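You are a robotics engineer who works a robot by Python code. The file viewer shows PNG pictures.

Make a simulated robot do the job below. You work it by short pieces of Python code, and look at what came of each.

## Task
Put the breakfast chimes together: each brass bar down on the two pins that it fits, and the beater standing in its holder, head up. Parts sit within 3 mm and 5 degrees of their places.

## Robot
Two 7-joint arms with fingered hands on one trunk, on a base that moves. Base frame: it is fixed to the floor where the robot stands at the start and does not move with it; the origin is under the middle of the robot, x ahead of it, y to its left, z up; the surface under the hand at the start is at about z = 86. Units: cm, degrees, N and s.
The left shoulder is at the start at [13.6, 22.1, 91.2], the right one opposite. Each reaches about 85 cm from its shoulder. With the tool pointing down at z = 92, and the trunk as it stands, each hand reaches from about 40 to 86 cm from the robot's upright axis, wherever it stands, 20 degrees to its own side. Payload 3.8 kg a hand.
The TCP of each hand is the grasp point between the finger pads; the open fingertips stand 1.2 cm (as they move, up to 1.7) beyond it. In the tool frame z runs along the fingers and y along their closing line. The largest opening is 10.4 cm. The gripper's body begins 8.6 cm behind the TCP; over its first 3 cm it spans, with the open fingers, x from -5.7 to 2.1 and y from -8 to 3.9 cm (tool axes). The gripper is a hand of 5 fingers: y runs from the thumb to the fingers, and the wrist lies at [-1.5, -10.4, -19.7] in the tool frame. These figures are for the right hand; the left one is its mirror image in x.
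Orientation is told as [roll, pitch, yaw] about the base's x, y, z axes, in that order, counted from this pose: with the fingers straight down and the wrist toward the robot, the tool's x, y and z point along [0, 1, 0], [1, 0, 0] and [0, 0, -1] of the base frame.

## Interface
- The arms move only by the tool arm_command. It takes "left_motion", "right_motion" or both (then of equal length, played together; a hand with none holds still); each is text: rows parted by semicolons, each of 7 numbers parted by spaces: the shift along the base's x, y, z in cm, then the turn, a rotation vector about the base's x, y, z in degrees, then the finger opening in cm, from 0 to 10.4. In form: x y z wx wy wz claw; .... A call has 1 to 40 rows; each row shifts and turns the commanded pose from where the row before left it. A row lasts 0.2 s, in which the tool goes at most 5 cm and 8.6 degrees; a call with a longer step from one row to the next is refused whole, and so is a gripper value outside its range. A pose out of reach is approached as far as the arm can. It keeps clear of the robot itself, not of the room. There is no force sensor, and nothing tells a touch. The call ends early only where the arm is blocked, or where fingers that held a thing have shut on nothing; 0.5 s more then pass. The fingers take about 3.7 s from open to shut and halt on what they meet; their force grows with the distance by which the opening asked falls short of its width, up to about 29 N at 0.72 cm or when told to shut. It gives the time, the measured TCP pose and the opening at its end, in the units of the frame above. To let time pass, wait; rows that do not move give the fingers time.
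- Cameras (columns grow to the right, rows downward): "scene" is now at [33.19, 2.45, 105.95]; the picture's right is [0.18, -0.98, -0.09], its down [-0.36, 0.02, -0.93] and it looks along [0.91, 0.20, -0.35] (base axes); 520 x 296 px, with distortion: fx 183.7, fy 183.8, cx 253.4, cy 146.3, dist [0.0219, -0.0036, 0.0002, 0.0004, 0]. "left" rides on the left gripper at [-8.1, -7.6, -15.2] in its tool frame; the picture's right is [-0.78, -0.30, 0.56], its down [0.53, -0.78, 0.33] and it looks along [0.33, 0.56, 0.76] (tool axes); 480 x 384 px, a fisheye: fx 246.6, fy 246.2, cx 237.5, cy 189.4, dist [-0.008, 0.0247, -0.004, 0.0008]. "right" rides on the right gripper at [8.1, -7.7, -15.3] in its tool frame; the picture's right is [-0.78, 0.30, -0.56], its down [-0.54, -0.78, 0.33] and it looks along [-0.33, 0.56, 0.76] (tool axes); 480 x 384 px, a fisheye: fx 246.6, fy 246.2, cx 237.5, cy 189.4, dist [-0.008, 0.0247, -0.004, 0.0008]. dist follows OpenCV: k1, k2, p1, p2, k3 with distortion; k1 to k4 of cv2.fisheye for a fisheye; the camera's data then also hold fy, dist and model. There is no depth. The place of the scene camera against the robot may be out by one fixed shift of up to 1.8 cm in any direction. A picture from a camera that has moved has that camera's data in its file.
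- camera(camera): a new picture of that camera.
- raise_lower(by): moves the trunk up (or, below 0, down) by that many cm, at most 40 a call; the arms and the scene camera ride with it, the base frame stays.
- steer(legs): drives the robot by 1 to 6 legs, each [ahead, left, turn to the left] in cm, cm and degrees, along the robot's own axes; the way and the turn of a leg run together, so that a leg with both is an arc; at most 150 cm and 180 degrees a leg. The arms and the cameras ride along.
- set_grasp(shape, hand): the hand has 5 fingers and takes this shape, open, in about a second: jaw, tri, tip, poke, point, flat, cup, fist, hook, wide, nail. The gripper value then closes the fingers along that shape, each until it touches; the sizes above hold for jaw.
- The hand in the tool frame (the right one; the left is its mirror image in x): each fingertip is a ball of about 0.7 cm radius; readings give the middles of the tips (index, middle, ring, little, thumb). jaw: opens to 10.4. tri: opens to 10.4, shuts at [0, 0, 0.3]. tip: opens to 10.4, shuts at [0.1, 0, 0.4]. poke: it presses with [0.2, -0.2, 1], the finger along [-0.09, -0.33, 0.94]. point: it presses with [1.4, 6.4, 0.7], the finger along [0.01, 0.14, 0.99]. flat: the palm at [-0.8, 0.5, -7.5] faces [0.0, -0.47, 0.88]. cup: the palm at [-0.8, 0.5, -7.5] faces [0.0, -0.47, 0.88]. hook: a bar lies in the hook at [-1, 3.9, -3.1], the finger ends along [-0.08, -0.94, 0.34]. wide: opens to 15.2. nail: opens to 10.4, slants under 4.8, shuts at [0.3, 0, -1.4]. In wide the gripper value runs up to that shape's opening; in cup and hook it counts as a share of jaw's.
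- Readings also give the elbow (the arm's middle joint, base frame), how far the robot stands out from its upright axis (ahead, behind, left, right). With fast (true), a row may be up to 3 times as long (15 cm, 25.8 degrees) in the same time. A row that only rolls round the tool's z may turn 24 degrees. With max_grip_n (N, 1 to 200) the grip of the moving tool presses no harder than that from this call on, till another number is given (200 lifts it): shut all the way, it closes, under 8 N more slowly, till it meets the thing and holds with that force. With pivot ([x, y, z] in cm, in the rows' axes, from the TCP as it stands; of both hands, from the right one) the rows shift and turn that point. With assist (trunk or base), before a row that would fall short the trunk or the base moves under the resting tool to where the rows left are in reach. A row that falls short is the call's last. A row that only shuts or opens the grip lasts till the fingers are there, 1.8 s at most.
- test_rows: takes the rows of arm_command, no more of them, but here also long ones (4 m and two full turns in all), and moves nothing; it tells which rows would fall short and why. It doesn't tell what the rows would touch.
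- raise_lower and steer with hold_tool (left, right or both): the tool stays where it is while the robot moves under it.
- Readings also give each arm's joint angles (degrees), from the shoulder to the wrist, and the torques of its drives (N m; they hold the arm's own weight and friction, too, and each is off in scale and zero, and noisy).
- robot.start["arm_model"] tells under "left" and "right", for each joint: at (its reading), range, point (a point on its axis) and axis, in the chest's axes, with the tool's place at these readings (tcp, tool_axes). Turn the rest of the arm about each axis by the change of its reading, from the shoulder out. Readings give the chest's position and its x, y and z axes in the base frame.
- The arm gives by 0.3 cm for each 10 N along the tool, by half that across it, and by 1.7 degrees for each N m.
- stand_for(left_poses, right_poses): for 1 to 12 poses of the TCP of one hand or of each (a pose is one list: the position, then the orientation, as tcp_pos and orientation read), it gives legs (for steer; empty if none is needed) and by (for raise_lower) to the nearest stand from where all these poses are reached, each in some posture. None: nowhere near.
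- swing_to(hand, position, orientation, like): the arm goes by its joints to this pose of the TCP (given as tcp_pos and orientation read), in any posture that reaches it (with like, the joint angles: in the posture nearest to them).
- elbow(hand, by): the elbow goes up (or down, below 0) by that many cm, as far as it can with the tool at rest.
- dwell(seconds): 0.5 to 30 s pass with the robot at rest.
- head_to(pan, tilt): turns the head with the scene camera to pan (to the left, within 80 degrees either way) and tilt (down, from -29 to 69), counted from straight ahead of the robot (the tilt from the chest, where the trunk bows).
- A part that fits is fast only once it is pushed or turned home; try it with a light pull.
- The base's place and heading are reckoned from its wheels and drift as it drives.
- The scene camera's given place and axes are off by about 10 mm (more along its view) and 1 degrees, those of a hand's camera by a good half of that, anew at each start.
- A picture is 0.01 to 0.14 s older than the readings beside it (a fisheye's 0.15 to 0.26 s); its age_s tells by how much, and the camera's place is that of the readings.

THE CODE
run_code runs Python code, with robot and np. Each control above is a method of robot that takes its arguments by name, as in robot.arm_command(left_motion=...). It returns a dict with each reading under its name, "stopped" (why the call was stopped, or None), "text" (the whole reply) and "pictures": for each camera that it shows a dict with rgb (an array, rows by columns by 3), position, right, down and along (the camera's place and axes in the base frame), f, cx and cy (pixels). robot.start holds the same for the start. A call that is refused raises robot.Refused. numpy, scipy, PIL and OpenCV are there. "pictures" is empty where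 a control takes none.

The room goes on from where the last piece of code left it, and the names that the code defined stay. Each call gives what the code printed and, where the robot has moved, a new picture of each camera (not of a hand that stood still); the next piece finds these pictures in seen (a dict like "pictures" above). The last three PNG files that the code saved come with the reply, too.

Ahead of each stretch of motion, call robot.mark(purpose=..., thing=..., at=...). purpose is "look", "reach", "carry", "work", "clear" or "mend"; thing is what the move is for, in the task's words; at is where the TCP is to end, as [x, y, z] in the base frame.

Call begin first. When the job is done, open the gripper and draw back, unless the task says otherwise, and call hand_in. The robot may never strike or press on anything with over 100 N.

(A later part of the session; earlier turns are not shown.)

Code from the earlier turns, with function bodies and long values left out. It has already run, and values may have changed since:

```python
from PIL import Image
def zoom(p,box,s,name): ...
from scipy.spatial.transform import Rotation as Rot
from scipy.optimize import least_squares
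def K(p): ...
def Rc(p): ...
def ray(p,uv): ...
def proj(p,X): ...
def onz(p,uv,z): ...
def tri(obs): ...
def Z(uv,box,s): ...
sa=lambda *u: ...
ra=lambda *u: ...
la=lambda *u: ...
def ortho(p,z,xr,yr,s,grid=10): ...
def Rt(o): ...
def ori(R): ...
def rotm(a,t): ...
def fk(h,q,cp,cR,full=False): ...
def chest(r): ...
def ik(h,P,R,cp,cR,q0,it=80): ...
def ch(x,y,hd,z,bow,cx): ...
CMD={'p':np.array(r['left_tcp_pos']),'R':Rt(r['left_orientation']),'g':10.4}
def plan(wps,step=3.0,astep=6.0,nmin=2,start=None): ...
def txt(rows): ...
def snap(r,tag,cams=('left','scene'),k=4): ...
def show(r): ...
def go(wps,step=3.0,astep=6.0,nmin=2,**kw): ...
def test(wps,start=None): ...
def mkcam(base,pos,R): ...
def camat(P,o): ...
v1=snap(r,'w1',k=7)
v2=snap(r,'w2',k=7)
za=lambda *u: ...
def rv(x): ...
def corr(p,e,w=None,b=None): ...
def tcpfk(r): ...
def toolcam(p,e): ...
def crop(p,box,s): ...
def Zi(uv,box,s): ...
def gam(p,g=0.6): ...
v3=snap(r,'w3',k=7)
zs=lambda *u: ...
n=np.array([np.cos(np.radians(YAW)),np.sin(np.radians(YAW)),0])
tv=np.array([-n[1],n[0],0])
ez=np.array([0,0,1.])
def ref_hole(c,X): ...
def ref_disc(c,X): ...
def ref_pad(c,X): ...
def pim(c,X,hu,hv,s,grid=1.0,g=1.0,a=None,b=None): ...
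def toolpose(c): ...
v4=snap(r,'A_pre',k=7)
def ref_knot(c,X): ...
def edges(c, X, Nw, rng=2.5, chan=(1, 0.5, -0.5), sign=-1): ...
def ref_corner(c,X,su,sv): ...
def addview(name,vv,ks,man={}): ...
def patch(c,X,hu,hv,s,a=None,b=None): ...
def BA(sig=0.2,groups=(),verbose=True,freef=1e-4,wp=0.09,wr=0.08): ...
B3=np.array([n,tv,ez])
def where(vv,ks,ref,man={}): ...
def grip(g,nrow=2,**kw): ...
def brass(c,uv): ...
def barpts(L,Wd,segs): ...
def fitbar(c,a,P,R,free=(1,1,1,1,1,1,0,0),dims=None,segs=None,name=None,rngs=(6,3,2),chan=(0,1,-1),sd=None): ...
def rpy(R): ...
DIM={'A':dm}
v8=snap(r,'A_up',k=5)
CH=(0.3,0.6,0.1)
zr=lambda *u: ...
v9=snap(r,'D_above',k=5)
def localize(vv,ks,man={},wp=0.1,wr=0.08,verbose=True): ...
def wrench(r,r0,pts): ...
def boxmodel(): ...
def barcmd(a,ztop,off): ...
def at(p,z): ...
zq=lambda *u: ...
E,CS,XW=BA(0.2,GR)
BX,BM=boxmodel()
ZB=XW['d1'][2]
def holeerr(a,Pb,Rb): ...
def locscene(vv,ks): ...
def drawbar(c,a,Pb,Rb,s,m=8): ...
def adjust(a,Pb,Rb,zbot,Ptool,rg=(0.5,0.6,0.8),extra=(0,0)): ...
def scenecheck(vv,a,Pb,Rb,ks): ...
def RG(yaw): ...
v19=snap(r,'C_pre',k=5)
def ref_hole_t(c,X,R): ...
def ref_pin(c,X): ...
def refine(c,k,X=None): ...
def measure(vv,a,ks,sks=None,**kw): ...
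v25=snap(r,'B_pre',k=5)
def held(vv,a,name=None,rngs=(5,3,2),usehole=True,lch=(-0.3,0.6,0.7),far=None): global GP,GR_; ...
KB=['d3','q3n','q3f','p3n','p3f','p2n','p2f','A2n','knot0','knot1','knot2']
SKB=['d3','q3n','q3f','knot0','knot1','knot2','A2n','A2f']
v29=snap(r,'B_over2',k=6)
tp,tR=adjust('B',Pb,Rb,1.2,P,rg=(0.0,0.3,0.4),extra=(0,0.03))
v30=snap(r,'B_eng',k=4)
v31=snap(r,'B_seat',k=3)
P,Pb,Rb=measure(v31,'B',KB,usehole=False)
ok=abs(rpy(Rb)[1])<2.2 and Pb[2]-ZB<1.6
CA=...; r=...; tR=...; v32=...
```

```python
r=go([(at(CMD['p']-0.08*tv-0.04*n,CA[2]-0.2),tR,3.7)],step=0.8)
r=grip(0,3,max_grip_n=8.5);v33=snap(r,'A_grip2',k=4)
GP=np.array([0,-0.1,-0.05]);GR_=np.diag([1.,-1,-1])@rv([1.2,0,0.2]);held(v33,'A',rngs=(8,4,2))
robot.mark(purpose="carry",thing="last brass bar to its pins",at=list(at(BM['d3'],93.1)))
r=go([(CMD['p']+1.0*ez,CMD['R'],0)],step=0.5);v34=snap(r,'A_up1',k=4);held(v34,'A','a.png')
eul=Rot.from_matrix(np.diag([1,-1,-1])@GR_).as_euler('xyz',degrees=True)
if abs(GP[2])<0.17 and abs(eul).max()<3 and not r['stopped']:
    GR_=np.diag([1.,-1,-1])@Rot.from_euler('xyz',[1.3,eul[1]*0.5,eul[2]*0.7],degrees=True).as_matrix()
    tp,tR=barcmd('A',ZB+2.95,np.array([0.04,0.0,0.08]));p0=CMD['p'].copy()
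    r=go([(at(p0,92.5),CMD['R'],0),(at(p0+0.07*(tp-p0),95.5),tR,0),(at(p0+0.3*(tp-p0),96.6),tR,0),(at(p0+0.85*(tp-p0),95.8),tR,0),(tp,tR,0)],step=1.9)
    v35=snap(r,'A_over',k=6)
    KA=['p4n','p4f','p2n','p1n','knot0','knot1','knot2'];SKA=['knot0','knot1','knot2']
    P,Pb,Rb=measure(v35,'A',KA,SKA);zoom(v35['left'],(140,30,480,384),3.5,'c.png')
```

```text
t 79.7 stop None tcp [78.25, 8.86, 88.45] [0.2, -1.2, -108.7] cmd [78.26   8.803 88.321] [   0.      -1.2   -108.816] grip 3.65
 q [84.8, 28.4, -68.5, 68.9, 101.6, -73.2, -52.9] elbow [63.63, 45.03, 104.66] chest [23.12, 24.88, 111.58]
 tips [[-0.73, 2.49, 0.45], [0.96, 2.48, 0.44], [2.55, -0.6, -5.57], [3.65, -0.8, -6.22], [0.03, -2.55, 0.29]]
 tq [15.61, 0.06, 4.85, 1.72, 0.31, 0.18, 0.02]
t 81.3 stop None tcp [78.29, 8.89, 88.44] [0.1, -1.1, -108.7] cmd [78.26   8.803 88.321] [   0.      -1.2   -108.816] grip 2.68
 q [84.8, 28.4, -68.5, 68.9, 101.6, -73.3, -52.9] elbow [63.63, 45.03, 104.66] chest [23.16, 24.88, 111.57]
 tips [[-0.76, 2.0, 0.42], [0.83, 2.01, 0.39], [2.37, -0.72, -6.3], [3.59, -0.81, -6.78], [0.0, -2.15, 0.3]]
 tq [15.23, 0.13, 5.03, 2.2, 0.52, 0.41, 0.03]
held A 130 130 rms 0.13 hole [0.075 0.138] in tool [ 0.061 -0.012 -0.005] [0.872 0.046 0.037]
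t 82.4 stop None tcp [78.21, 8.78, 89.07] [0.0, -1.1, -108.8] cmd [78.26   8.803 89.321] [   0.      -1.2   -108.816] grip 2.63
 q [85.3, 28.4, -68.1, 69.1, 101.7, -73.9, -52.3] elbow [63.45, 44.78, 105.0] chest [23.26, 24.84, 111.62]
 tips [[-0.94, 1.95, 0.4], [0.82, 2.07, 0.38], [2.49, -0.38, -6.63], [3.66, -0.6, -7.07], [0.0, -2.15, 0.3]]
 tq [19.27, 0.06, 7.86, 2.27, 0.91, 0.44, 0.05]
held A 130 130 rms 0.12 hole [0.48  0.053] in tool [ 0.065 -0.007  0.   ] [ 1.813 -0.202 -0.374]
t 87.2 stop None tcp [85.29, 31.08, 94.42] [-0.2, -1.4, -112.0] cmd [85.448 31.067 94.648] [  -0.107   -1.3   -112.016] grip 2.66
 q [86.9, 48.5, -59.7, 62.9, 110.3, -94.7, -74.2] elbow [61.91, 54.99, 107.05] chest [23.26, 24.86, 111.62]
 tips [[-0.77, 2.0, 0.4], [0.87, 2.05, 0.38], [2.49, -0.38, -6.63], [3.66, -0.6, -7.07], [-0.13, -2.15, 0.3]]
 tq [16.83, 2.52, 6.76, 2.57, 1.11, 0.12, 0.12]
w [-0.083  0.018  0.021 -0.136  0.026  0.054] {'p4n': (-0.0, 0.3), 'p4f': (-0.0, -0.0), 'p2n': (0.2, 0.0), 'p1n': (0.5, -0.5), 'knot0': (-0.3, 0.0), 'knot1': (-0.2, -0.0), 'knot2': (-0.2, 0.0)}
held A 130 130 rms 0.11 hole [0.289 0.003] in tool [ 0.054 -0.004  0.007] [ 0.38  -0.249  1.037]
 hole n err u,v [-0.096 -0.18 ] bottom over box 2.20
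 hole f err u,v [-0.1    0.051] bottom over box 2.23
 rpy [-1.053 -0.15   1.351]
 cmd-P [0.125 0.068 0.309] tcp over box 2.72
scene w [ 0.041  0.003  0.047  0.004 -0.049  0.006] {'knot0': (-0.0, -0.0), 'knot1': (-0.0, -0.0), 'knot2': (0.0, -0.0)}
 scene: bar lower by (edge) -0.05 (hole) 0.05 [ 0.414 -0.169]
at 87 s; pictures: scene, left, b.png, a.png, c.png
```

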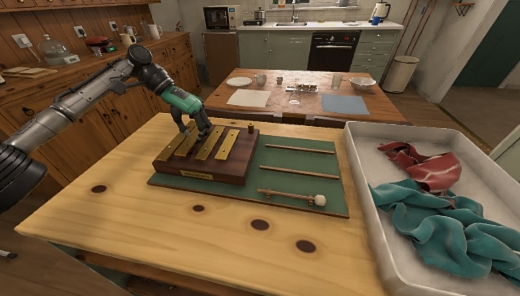

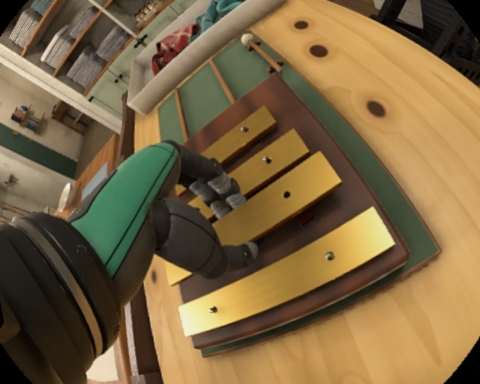

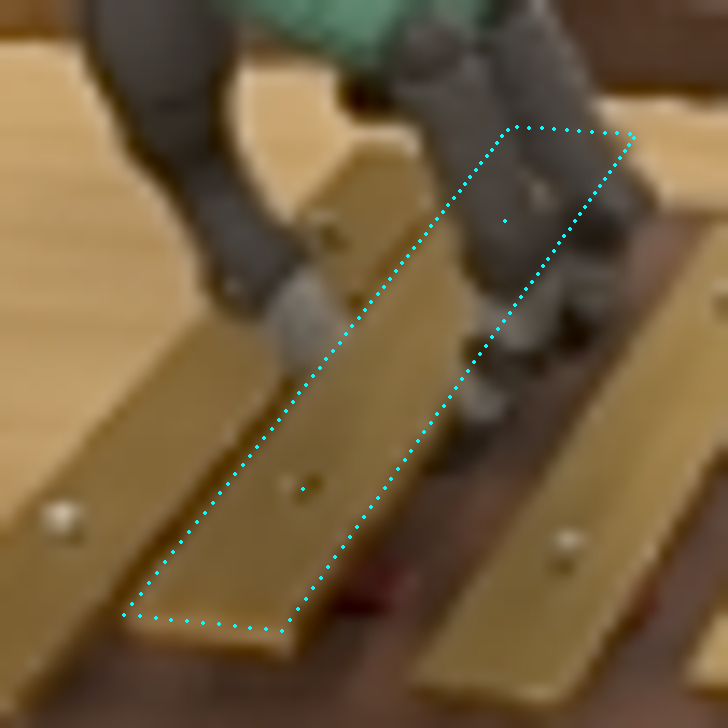

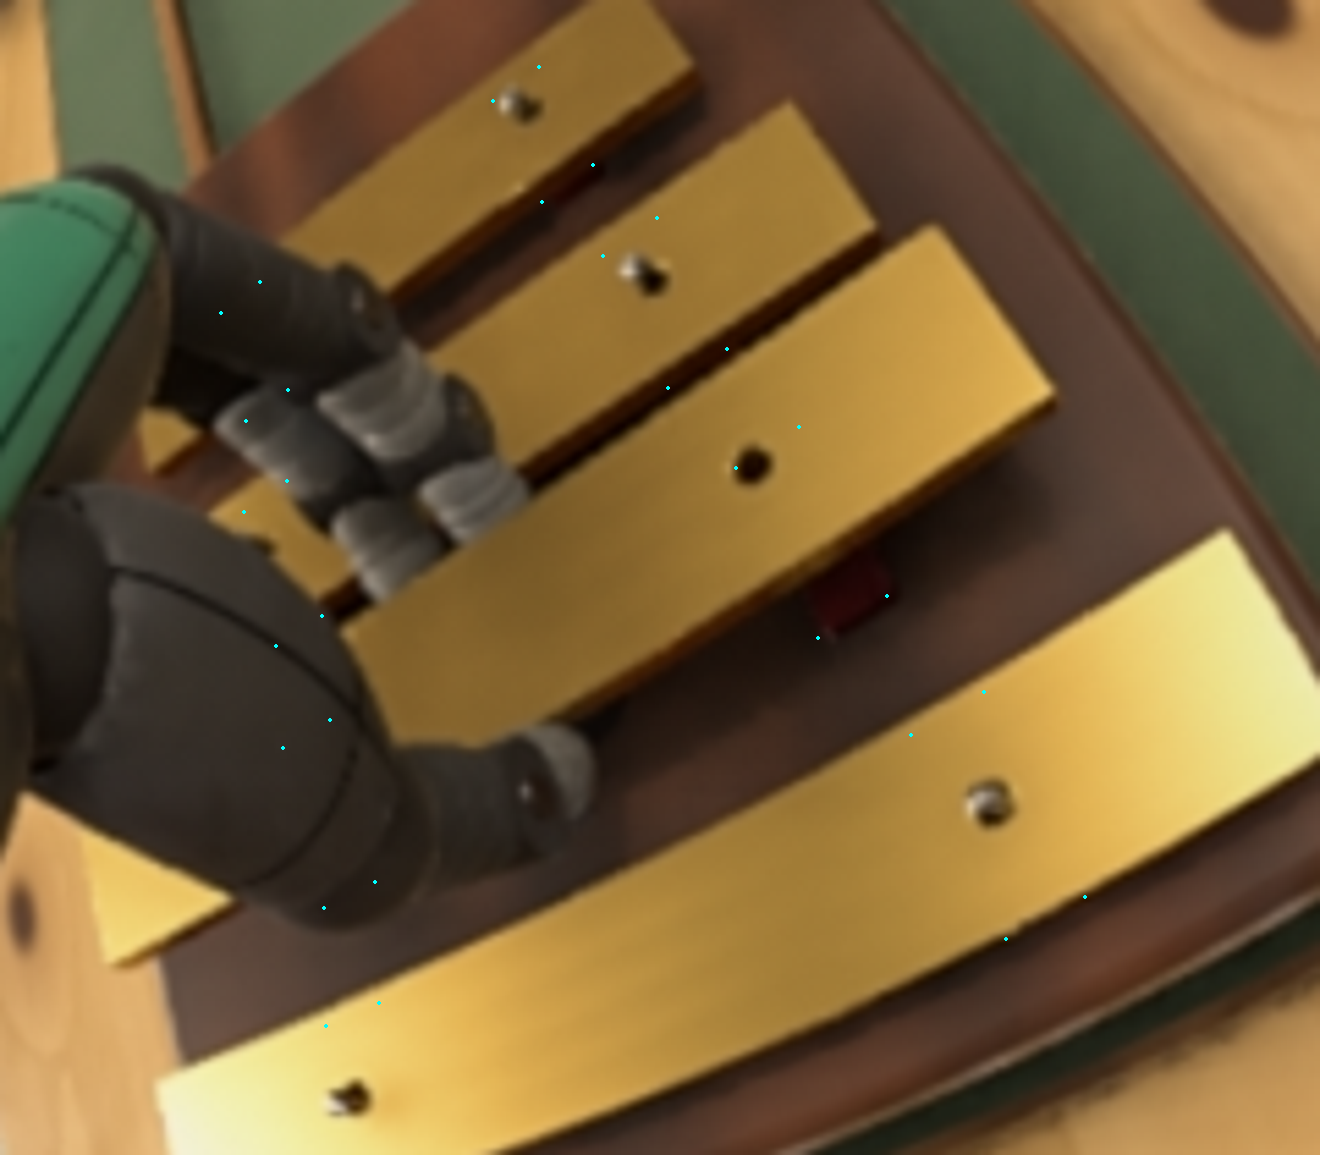

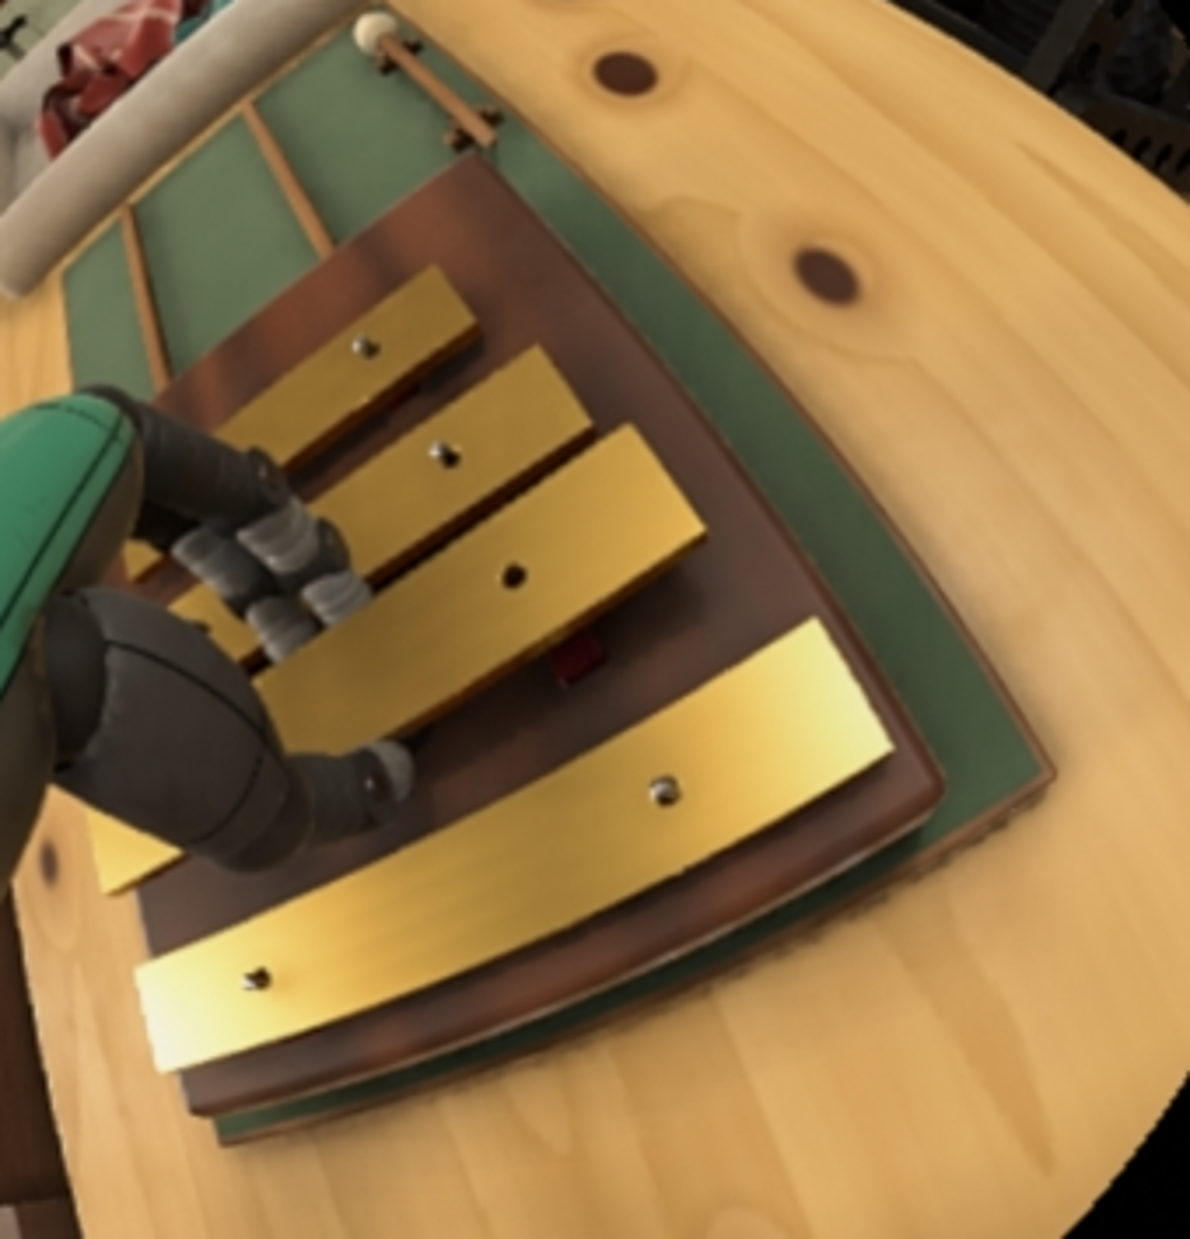

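```python
tp,tR=adjust('A',Pb,Rb,2.0,P,rg=(0.3,0.5,0.75),extra=(-0.02,0))
r=go([(tp,tR,0)],step=0.3,astep=1.0,nmin=3);v36=snap(r,'A_over2',k=6)
P,Pb,Rb=measure(v36,'A',KA,SKA)
```

```text
adjust [ 0.078  0.063 -0.214] [ 0.316  0.075 -1.013]
t 88.2 stop None tcp [85.44, 31.02, 94.34] [-0.4, -1.4, -112.8] cmd [85.545 31.095 94.434] [  -0.182   -0.984 -113.028] grip 2.61
 q [87.2, 47.7, -59.7, 61.5, 110.2, -95.5, -75.4] elbow [61.96, 54.69, 107.07] chest [23.26, 24.86, 111.62]
 tips [[-0.77, 2.0, 0.4], [0.87, 2.05, 0.38], [2.49, -0.38, -6.63], [3.66, -0.6, -7.07], [0.0, -2.19, 0.24]]
 tq [17.53, 1.67, 6.56, 2.25, 1.02, 0.08, 0.07]
w [-0.008 -0.013 -0.227 -0.096  0.072  0.121] {'p4n': (0.1, 0.4), 'p4f': (0.2, -0.1), 'p2n': (-0.4, -0.3), 'p1n': (0.4, 0.0), 'knot0': (-0.3, 0.1), 'knot1': (-0.1, -0.0), 'knot2': (-0.1, -0.0)}
held A 130 130 rms 0.15 hole [0.137 0.075] in tool [0.046 0.007 0.022] [ 0.017 -0.375  1.154]
 hole n err u,v [-0.047 -0.096] bottom over box 2.12
 hole f err u,v [-0.048  0.023] bottom over box 2.13
 rpy [-1.41  -0.095  0.695]
 cmd-P [0.145 0.087 0.17 ] tcp over box 2.65
scene w [ 0.04   0.005  0.048  0.006 -0.048  0.006] {'knot0': (-0.0, -0.0), 'knot1': (-0.0, -0.0), 'knot2': (0.0, -0.0)}
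 scene: bar lower by (edge) -0.12 (hole) -0.10 [-0.184 -0.45 ]
at 88 s; pictures: scene, b.png, a.png
```

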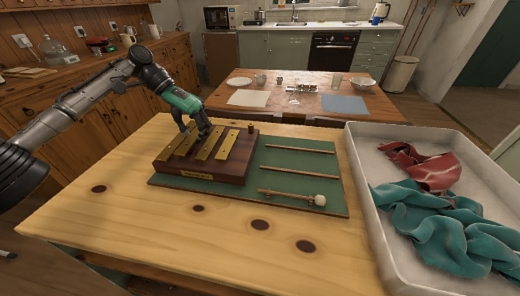

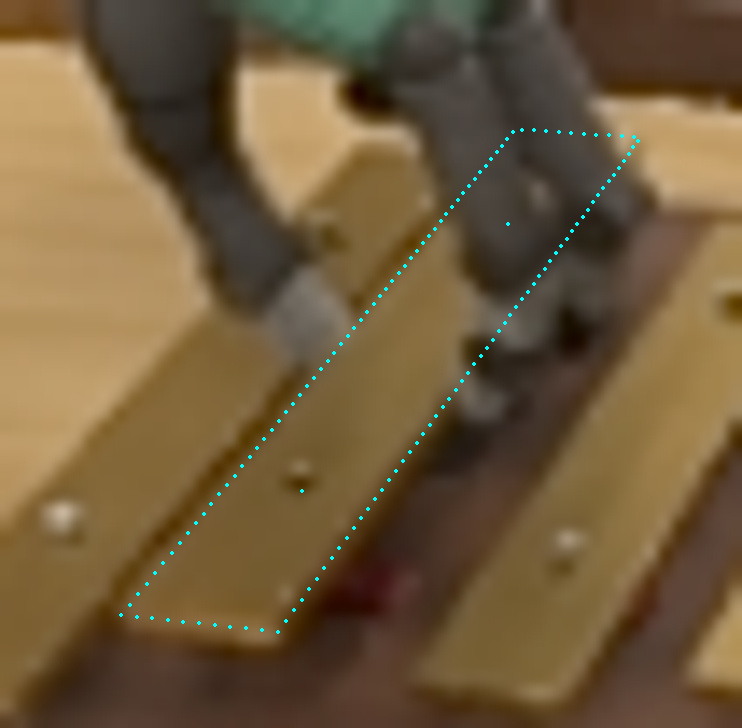

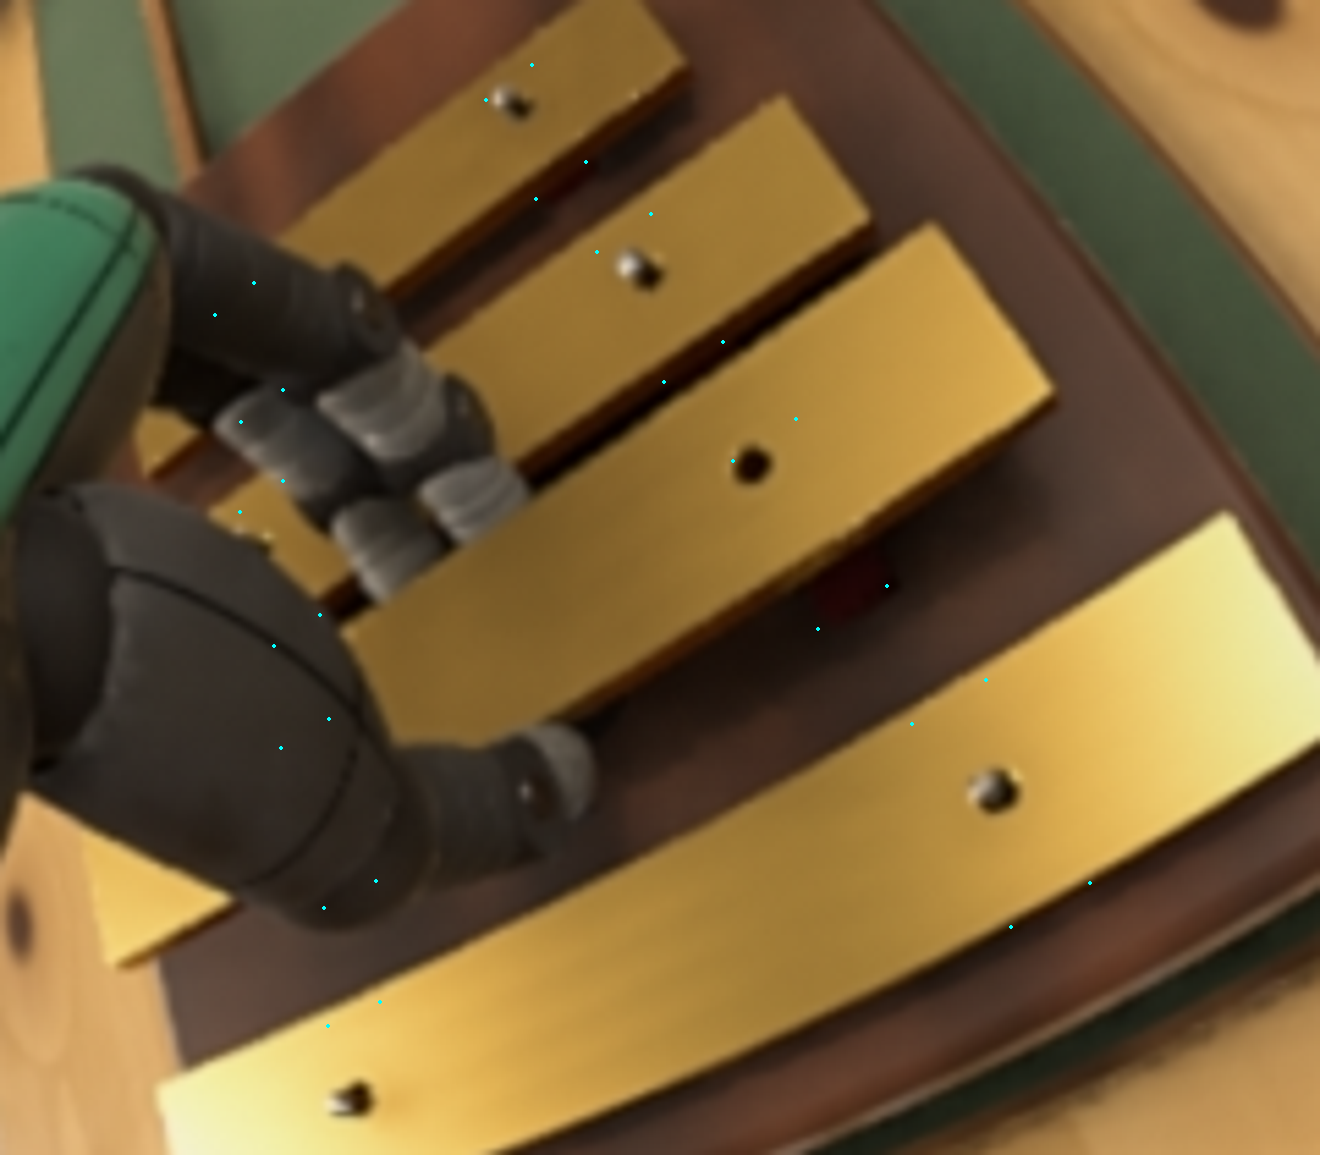

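```python
tp,tR=adjust('A',Pb,Rb,1.05,P,rg=(0.3,0.0,0.4),extra=(-0.03,-0.02))
r=go([(tp,tR,0)],step=0.3);v37=snap(r,'A_eng',k=4)
P,Pb,Rb=measure(v37,'A',KA,SKA,usehole=False)
```

```text
adjust [ 0.018  0.013 -1.074] [ 0.423  0.    -0.278]
t 89.7 stop None tcp [85.49, 31.05, 93.14] [-0.4, -1.0, -113.3] cmd [85.566 31.101 93.36 ] [  -0.187   -0.561 -113.306] grip 2.61
 q [86.2, 47.4, -60.0, 61.2, 109.6, -95.0, -76.4] elbow [62.0, 54.43, 106.81] chest [23.22, 24.87, 111.62]
 tips [[-0.77, 2.0, 0.4], [0.87, 2.05, 0.38], [2.49, -0.38, -6.63], [3.66, -0.6, -7.07], [0.0, -2.19, 0.24]]
 tq [17.51, 1.95, 6.62, 2.18, 0.87, 0.32, 0.03]
w [-0.038  0.051  0.064 -0.085  0.024  0.036] {'p4n': (-0.2, 0.1), 'p4f': (0.2, 0.3), 'p2n': (0.1, -0.2), 'p1n': (0.3, -0.6), 'knot0': (-0.3, 0.1), 'knot1': (-0.1, -0.0), 'knot2': (-0.1, -0.0)}
held A 130 130 rms 0.18 hole None in tool [0.042 0.025 0.055] [-0.043 -1.038  1.041]
 hole n err u,v [-0.023 -0.013] bottom over box 0.99
 hole f err u,v [-0.024  0.013] bottom over box 1.10
 rpy [-1.021 -0.594  0.155]
 cmd-P [0.137 0.049 0.141] tcp over box 1.60
scene w [ 0.041  0.008  0.048  0.008 -0.049  0.008] {'knot0': (-0.0, -0.0), 'knot1': (-0.0, -0.0), 'knot2': (0.0, -0.0)}
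 scene: bar lower by (edge) -0.13 (hole) -0.30 [-0.846 -0.851]
at 90 s; pictures: scene, left, b.png, a.png
```

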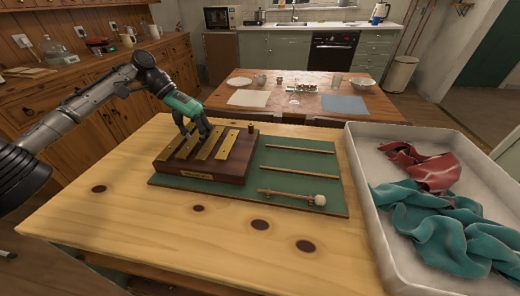

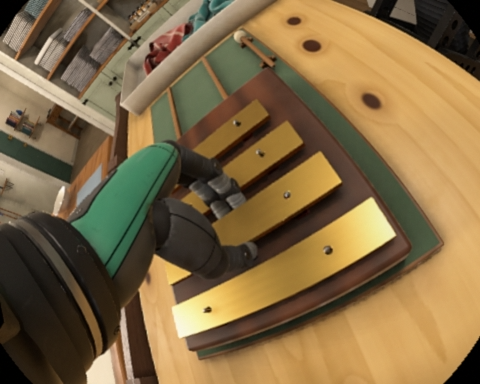

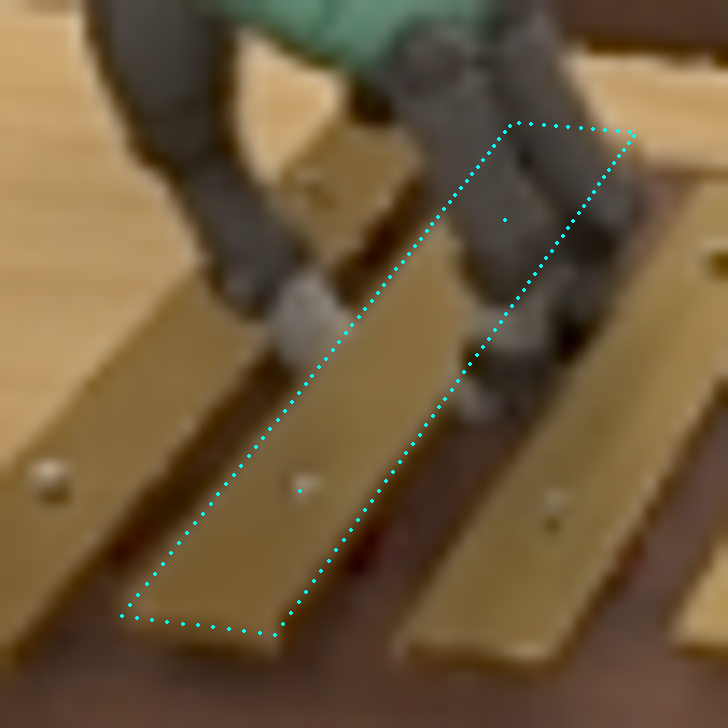

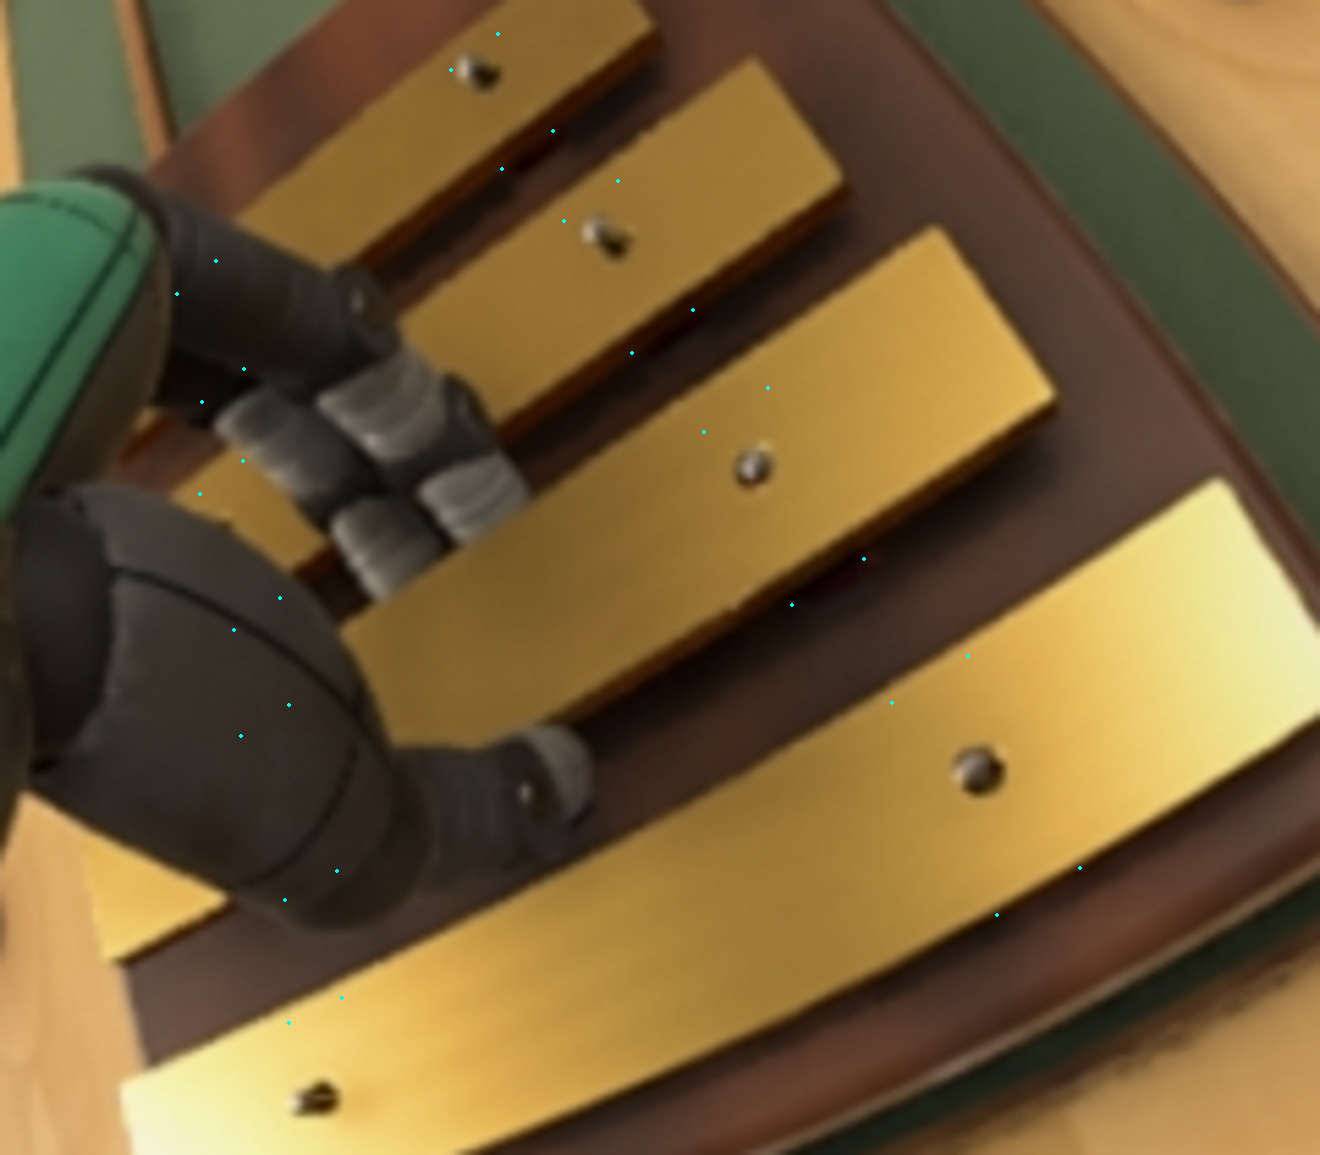

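```python
for vv,nm in((v1,'v1'),(v2,'v2'),(v3,'v3'),(v4,'v4'),(v9,'v9'),(v8,'v8')): vv['c']=CS[nm]
print(XW['head'],XW['holder'])
X,rs=tri([(v4['c'],Z((940,383),(160,60),4)),(v2['c'],zr(787,462)),(v1['c'],zr(985,513)),(v32['c'],Z((918,487),(140,30),3.5)),(CS['scenev0'],zs(585,601)),(CS['sceneP0'],sa(492,338))]);print('tail',X,rs)
TAIL=X;HEAD=XW['head'].copy();print(np.linalg.norm(TAIL-HEAD),B3@(TAIL-HEAD))
# fit a cylinder to the handle's outlines
def cyl_obs(c,A,Bq,rad,ts,rg=2.5,chan=(1,-0.5,0),sign=-1):
    d=(Bq-A)/np.linalg.norm(Bq-A);o=[]
    for sg in(-1,1):
        X=A+ts[:,None]*d;s=np.cross(d,X[0]-c['position']);s*=sg/np.linalg.norm(s);u,nn,pk=edges(c,X+rad*s,(d,s),rg,chan,sign);o.append((c,u[pk>4],sg))
    return o
def cyl_res(o,A,Bq,rad):
    c,u,sg=o;d=(Bq-A)/np.linalg.norm(Bq-A);rr=ray(c,u);m=np.cross(d,rr);m/=np.linalg.norm(m,axis=1)[:,None]
    return ((c['position']-A)@m.T*sg-rad)*c['f']/np.linalg.norm((A+Bq)/2-c['position'])
x=np.array([0,0,0,0,0.5]);ab=lambda x:(HEAD+x[0]*n+x[1]*ez,TAIL+x[2]*n+x[3]*ez,x[4])
for it in range(2):
    os_=[]
    for c in(v1['c'],v2['c'],v3['c'],v4['c'],v25['c'],v32['c'],v19['c'],CS['leftP0'],CS['rightP0'],CS['scenev0'],CS['sceneP0']): os_+=cyl_obs(c,*ab(x),np.linspace(3.5,10.5,15))
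    s=least_squares(lambda x:np.concatenate([cyl_res(o,*ab(x)) for o in os_]),x,loss='soft_l1',f_scale=0.3);x=s.x
print(x,[round(float(np.mean(cyl_res(o,*ab(x)))),2) for o in os_])
HEAD,TAIL,RAD=ab(x);print(HEAD,TAIL,B3@(TAIL-HEAD))
W=Image.new('RGB',(1500,1100));M=(HEAD+TAIL)/2
W.paste(pim(v25['c'],M,2.5,9.3,80),(0,0));W.paste(pim(CS['sceneP0'],M,2,9.3,80,1,0.7,a=ez,b=tv),(0,410))
for i,c in enumerate((v32['c'],v3['c'],v8['c'],v1['c'])): W.paste(pim(c,XW['holder'],1.4,1.4,125,0.5),(360*i,740))
W.save('a.png')
```

```text
[60.773  1.874 88.392] [87.023 13.779 94.734]
tail [66.439 15.682 88.264] [array([0.821, 0.658]), array([ 0.546, -0.112]), array([-0.082,  0.157]), array([0.456, 0.346]), array([ 0.371, -0.197]), array([ 0.338, -0.159])]
14.926635110411594 [-0.05  14.926 -0.128]
[0.038 0.038 0.001 0.149 0.393] [-0.22, 0.08, -0.03, -0.06, 0.02, 0.02, 0.07, 0.03, 0.1, 0.05, -0.1, 0.14, 0.26, 0.01, -0.08, -0.09, -0.06, 0.01, -0.19, -0.28, -0.21, -0.72]
[60.808  1.859 88.43 ] [66.439 15.682 88.412] [-0.087 14.926 -0.018]
at 90 s; pictures: a.png
```

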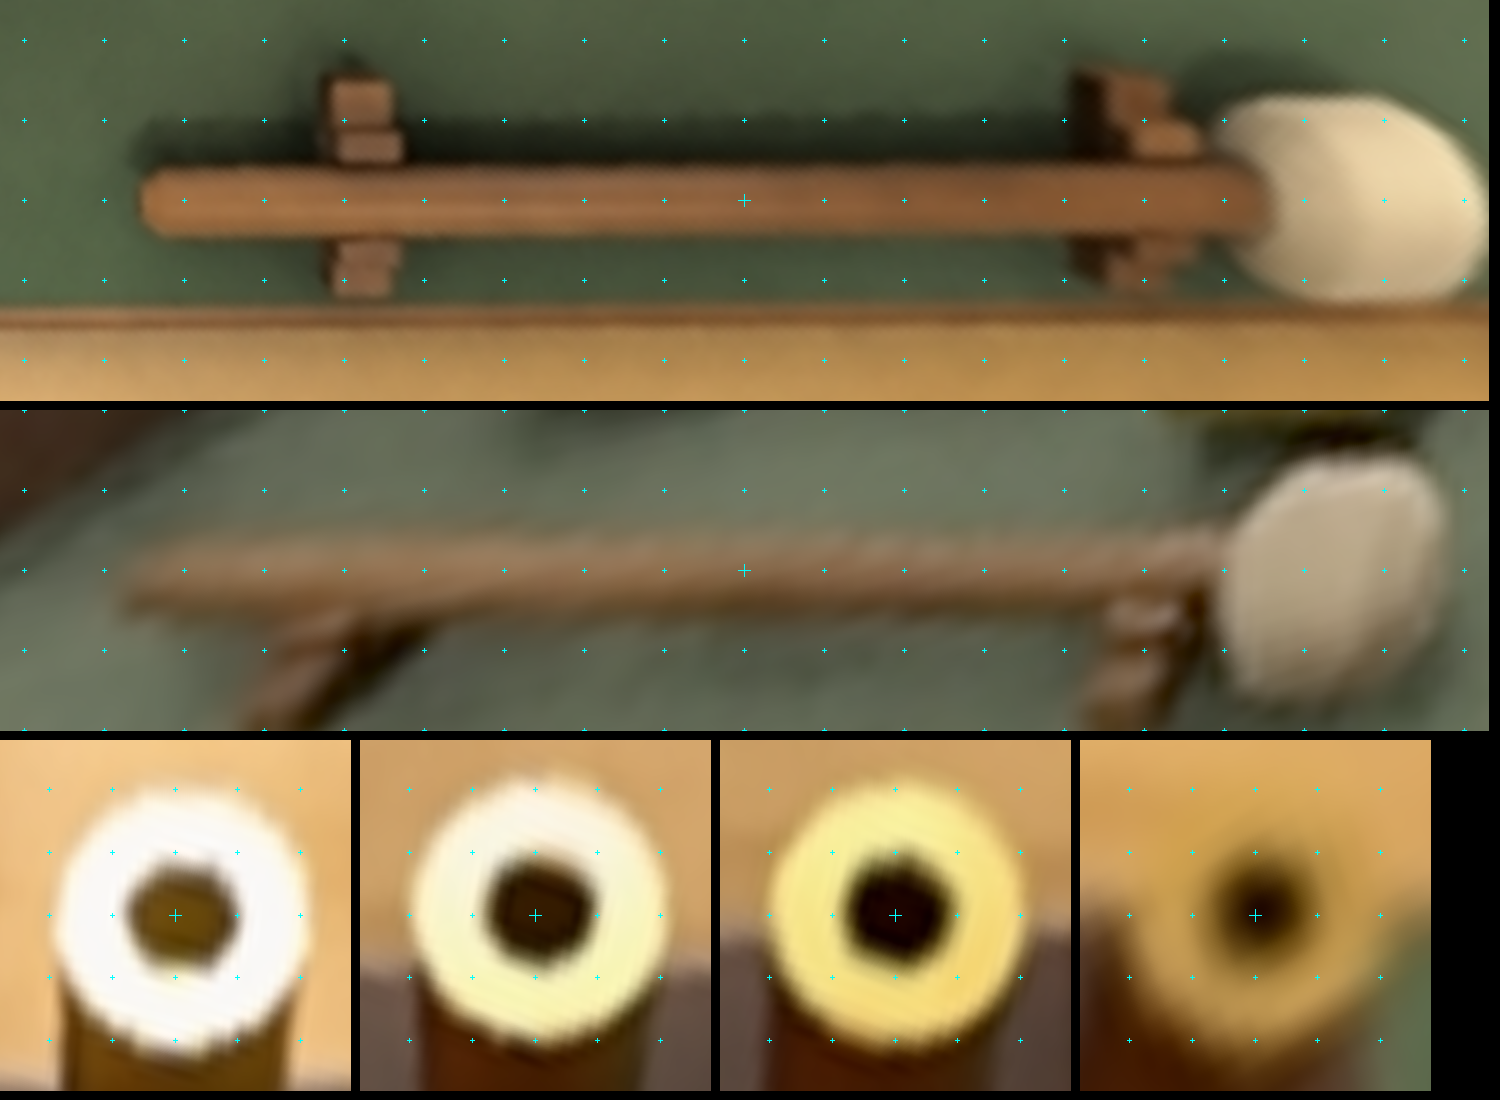

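```python
dB=(TAIL-HEAD)/np.linalg.norm(TAIL-HEAD);yB=np.degrees(np.arctan2(dB[1],dB[0]))-90;GB=HEAD+5.3*dB;print(yB,GB)
HOLD=XW['holder'].copy()
test([(CMD['p']+3*ez,CMD['R'],3.5),(at(GB,96),[0,0,yB],2.2),(GB+0.3*ez,[0,0,yB],2.2),(at(GB,99),[0,0,yB],2.2),(at((GB+HOLD)/2,107),[-50,0,yB+8],2.2),(at(HOLD,107),[-90,0,yB+15],2.2),(at(HOLD,101.5),[-90,0,yB+15],2.2)])
r=go([(CMD['p']-0.15*ez,CMD['R'],0)],step=0.3)
robot.mark(purpose="clear",thing="last brass bar",at=list(CMD['p']+2.5*ez))
r=grip(3.55,1);v38=snap(r,'A_rel',k=3)
c=localize(v38,KA);Pb,Rb,_=fitbar(c,'A',at(BM['d3'],ZB+0.95),rv([0,0,BX[2]]),dims=DIM['A'],chan=CH,name='a.png');holeerr('A',Pb,Rb)
if Pb[2]-ZB<1.15:
    robot.mark(purpose="reach",thing="beater",at=list(GB+0.3*ez))
    p0=CMD['p'].copy();tgt=GB+0.03*tv
    r=go([(p0+2.2*ez,CMD['R'],3.55),(at(p0+0.1*(tgt-p0),96.7),[0,0,-105],3.4),(at(p0+0.7*(tgt-p0),97),[0,0,-47],2.4),(at(p0+0.96*(tgt-p0),93.8),[0,0,yB-3],2.2),(tgt+2.8*ez,[0,0,yB],2.2)],step=3.0,astep=6.0)
    v39=snap(r,'beater_pre',k=5)
    zoom(v39['left'],(140,30,480,384),3.5,'b.png');zoom(v39['scene'],(130,90,350,230),6,'c.png')
```

```text
-22.16714734416972 [62.807  6.767 88.424]
every row is in reach
left fingertips at the last pose, as now bent (base frame): [[88.8, 13.1, 102.2], [88.8, 13.1, 100.5], [87.3, 20.4, 98.9], [87.2, 20.8, 97.7], [84.7, 13.8, 101.4]]
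t 90.2 stop None tcp [85.5, 31.05, 93.15] [-0.4, -1.0, -113.3] cmd [85.566 31.101 93.21 ] [  -0.187   -0.561 -113.306] grip 2.61
 q [86.2, 47.5, -60.0, 61.2, 109.6, -95.1, -76.5] elbow [62.0, 54.43, 106.81] chest [23.23, 24.87, 111.62]
 tips [[-0.77, 2.0, 0.4], [0.87, 2.05, 0.38], [2.49, -0.38, -6.63], [3.66, -0.6, -7.07], [0.0, -2.19, 0.24]]
 tq [16.86, 2.27, 6.84, 1.84, 0.81, 0.54, -0.04]
t 91.7 stop None tcp [85.48, 31.05, 93.1] [-0.3, -1.0, -113.3] cmd [85.566 31.101 93.21 ] [  -0.187   -0.561 -113.306] grip 3.41
 q [86.1, 47.5, -59.9, 61.3, 109.6, -95.0, -76.5] elbow [62.0, 54.43, 106.81] chest [23.22, 24.87, 111.63]
 tips [[-0.87, 2.4, 0.39], [0.88, 2.34, 0.4], [2.46, -0.41, -6.31], [3.62, -0.71, -6.84], [-0.14, -2.7, 0.29]]
 tq [15.28, 2.14, 5.48, 2.34, 0.83, 0.03, 0.07]
w [ 0.013 -0.01  -0.053 -0.039  0.235 -0.059] {'p4n': (-0.7, 0.2), 'p4f': (0.5, 0.1), 'p2n': (-0.2, 0.0), 'p1n': (0.8, -0.7), 'knot0': (0.1, -0.1), 'knot1': (-0.0, -0.1), 'knot2': (-0.1, 0.0)}
bar A n 132 132 rms 0.11 dims 17.797 3.209 sd [0.023 0.032 0.064 0.722 0.496 0.228]
 hole n err u,v [ 0.038 -0.033] bottom over box 0.42
 hole f err u,v [ 0.038 -0.036] bottom over box 0.43
 rpy [-0.961 -0.094 -0.017]
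t 96.4 stop None tcp [62.62, 6.81, 91.17] [-0.2, -0.1, -22.4] cmd [62.819  6.795 91.224] [  0.      0.    -22.167] grip 2.41
 q [91.1, 25.7, -81.9, 118.7, 47.1, -96.7, 86.6] elbow [63.62, 43.17, 106.86] chest [23.0, 24.98, 111.68]
 tips [[-0.81, 1.91, 0.38], [0.88, 1.89, 0.37], [2.48, -0.66, -5.48], [3.63, -0.77, -6.19], [0.02, -1.89, 0.3]]
 tq [12.92, 0.07, 6.45, 0.8, -0.75, 0.04, 0.03]
at 96 s; pictures: scene, left, a.png, b.png, c.png
```

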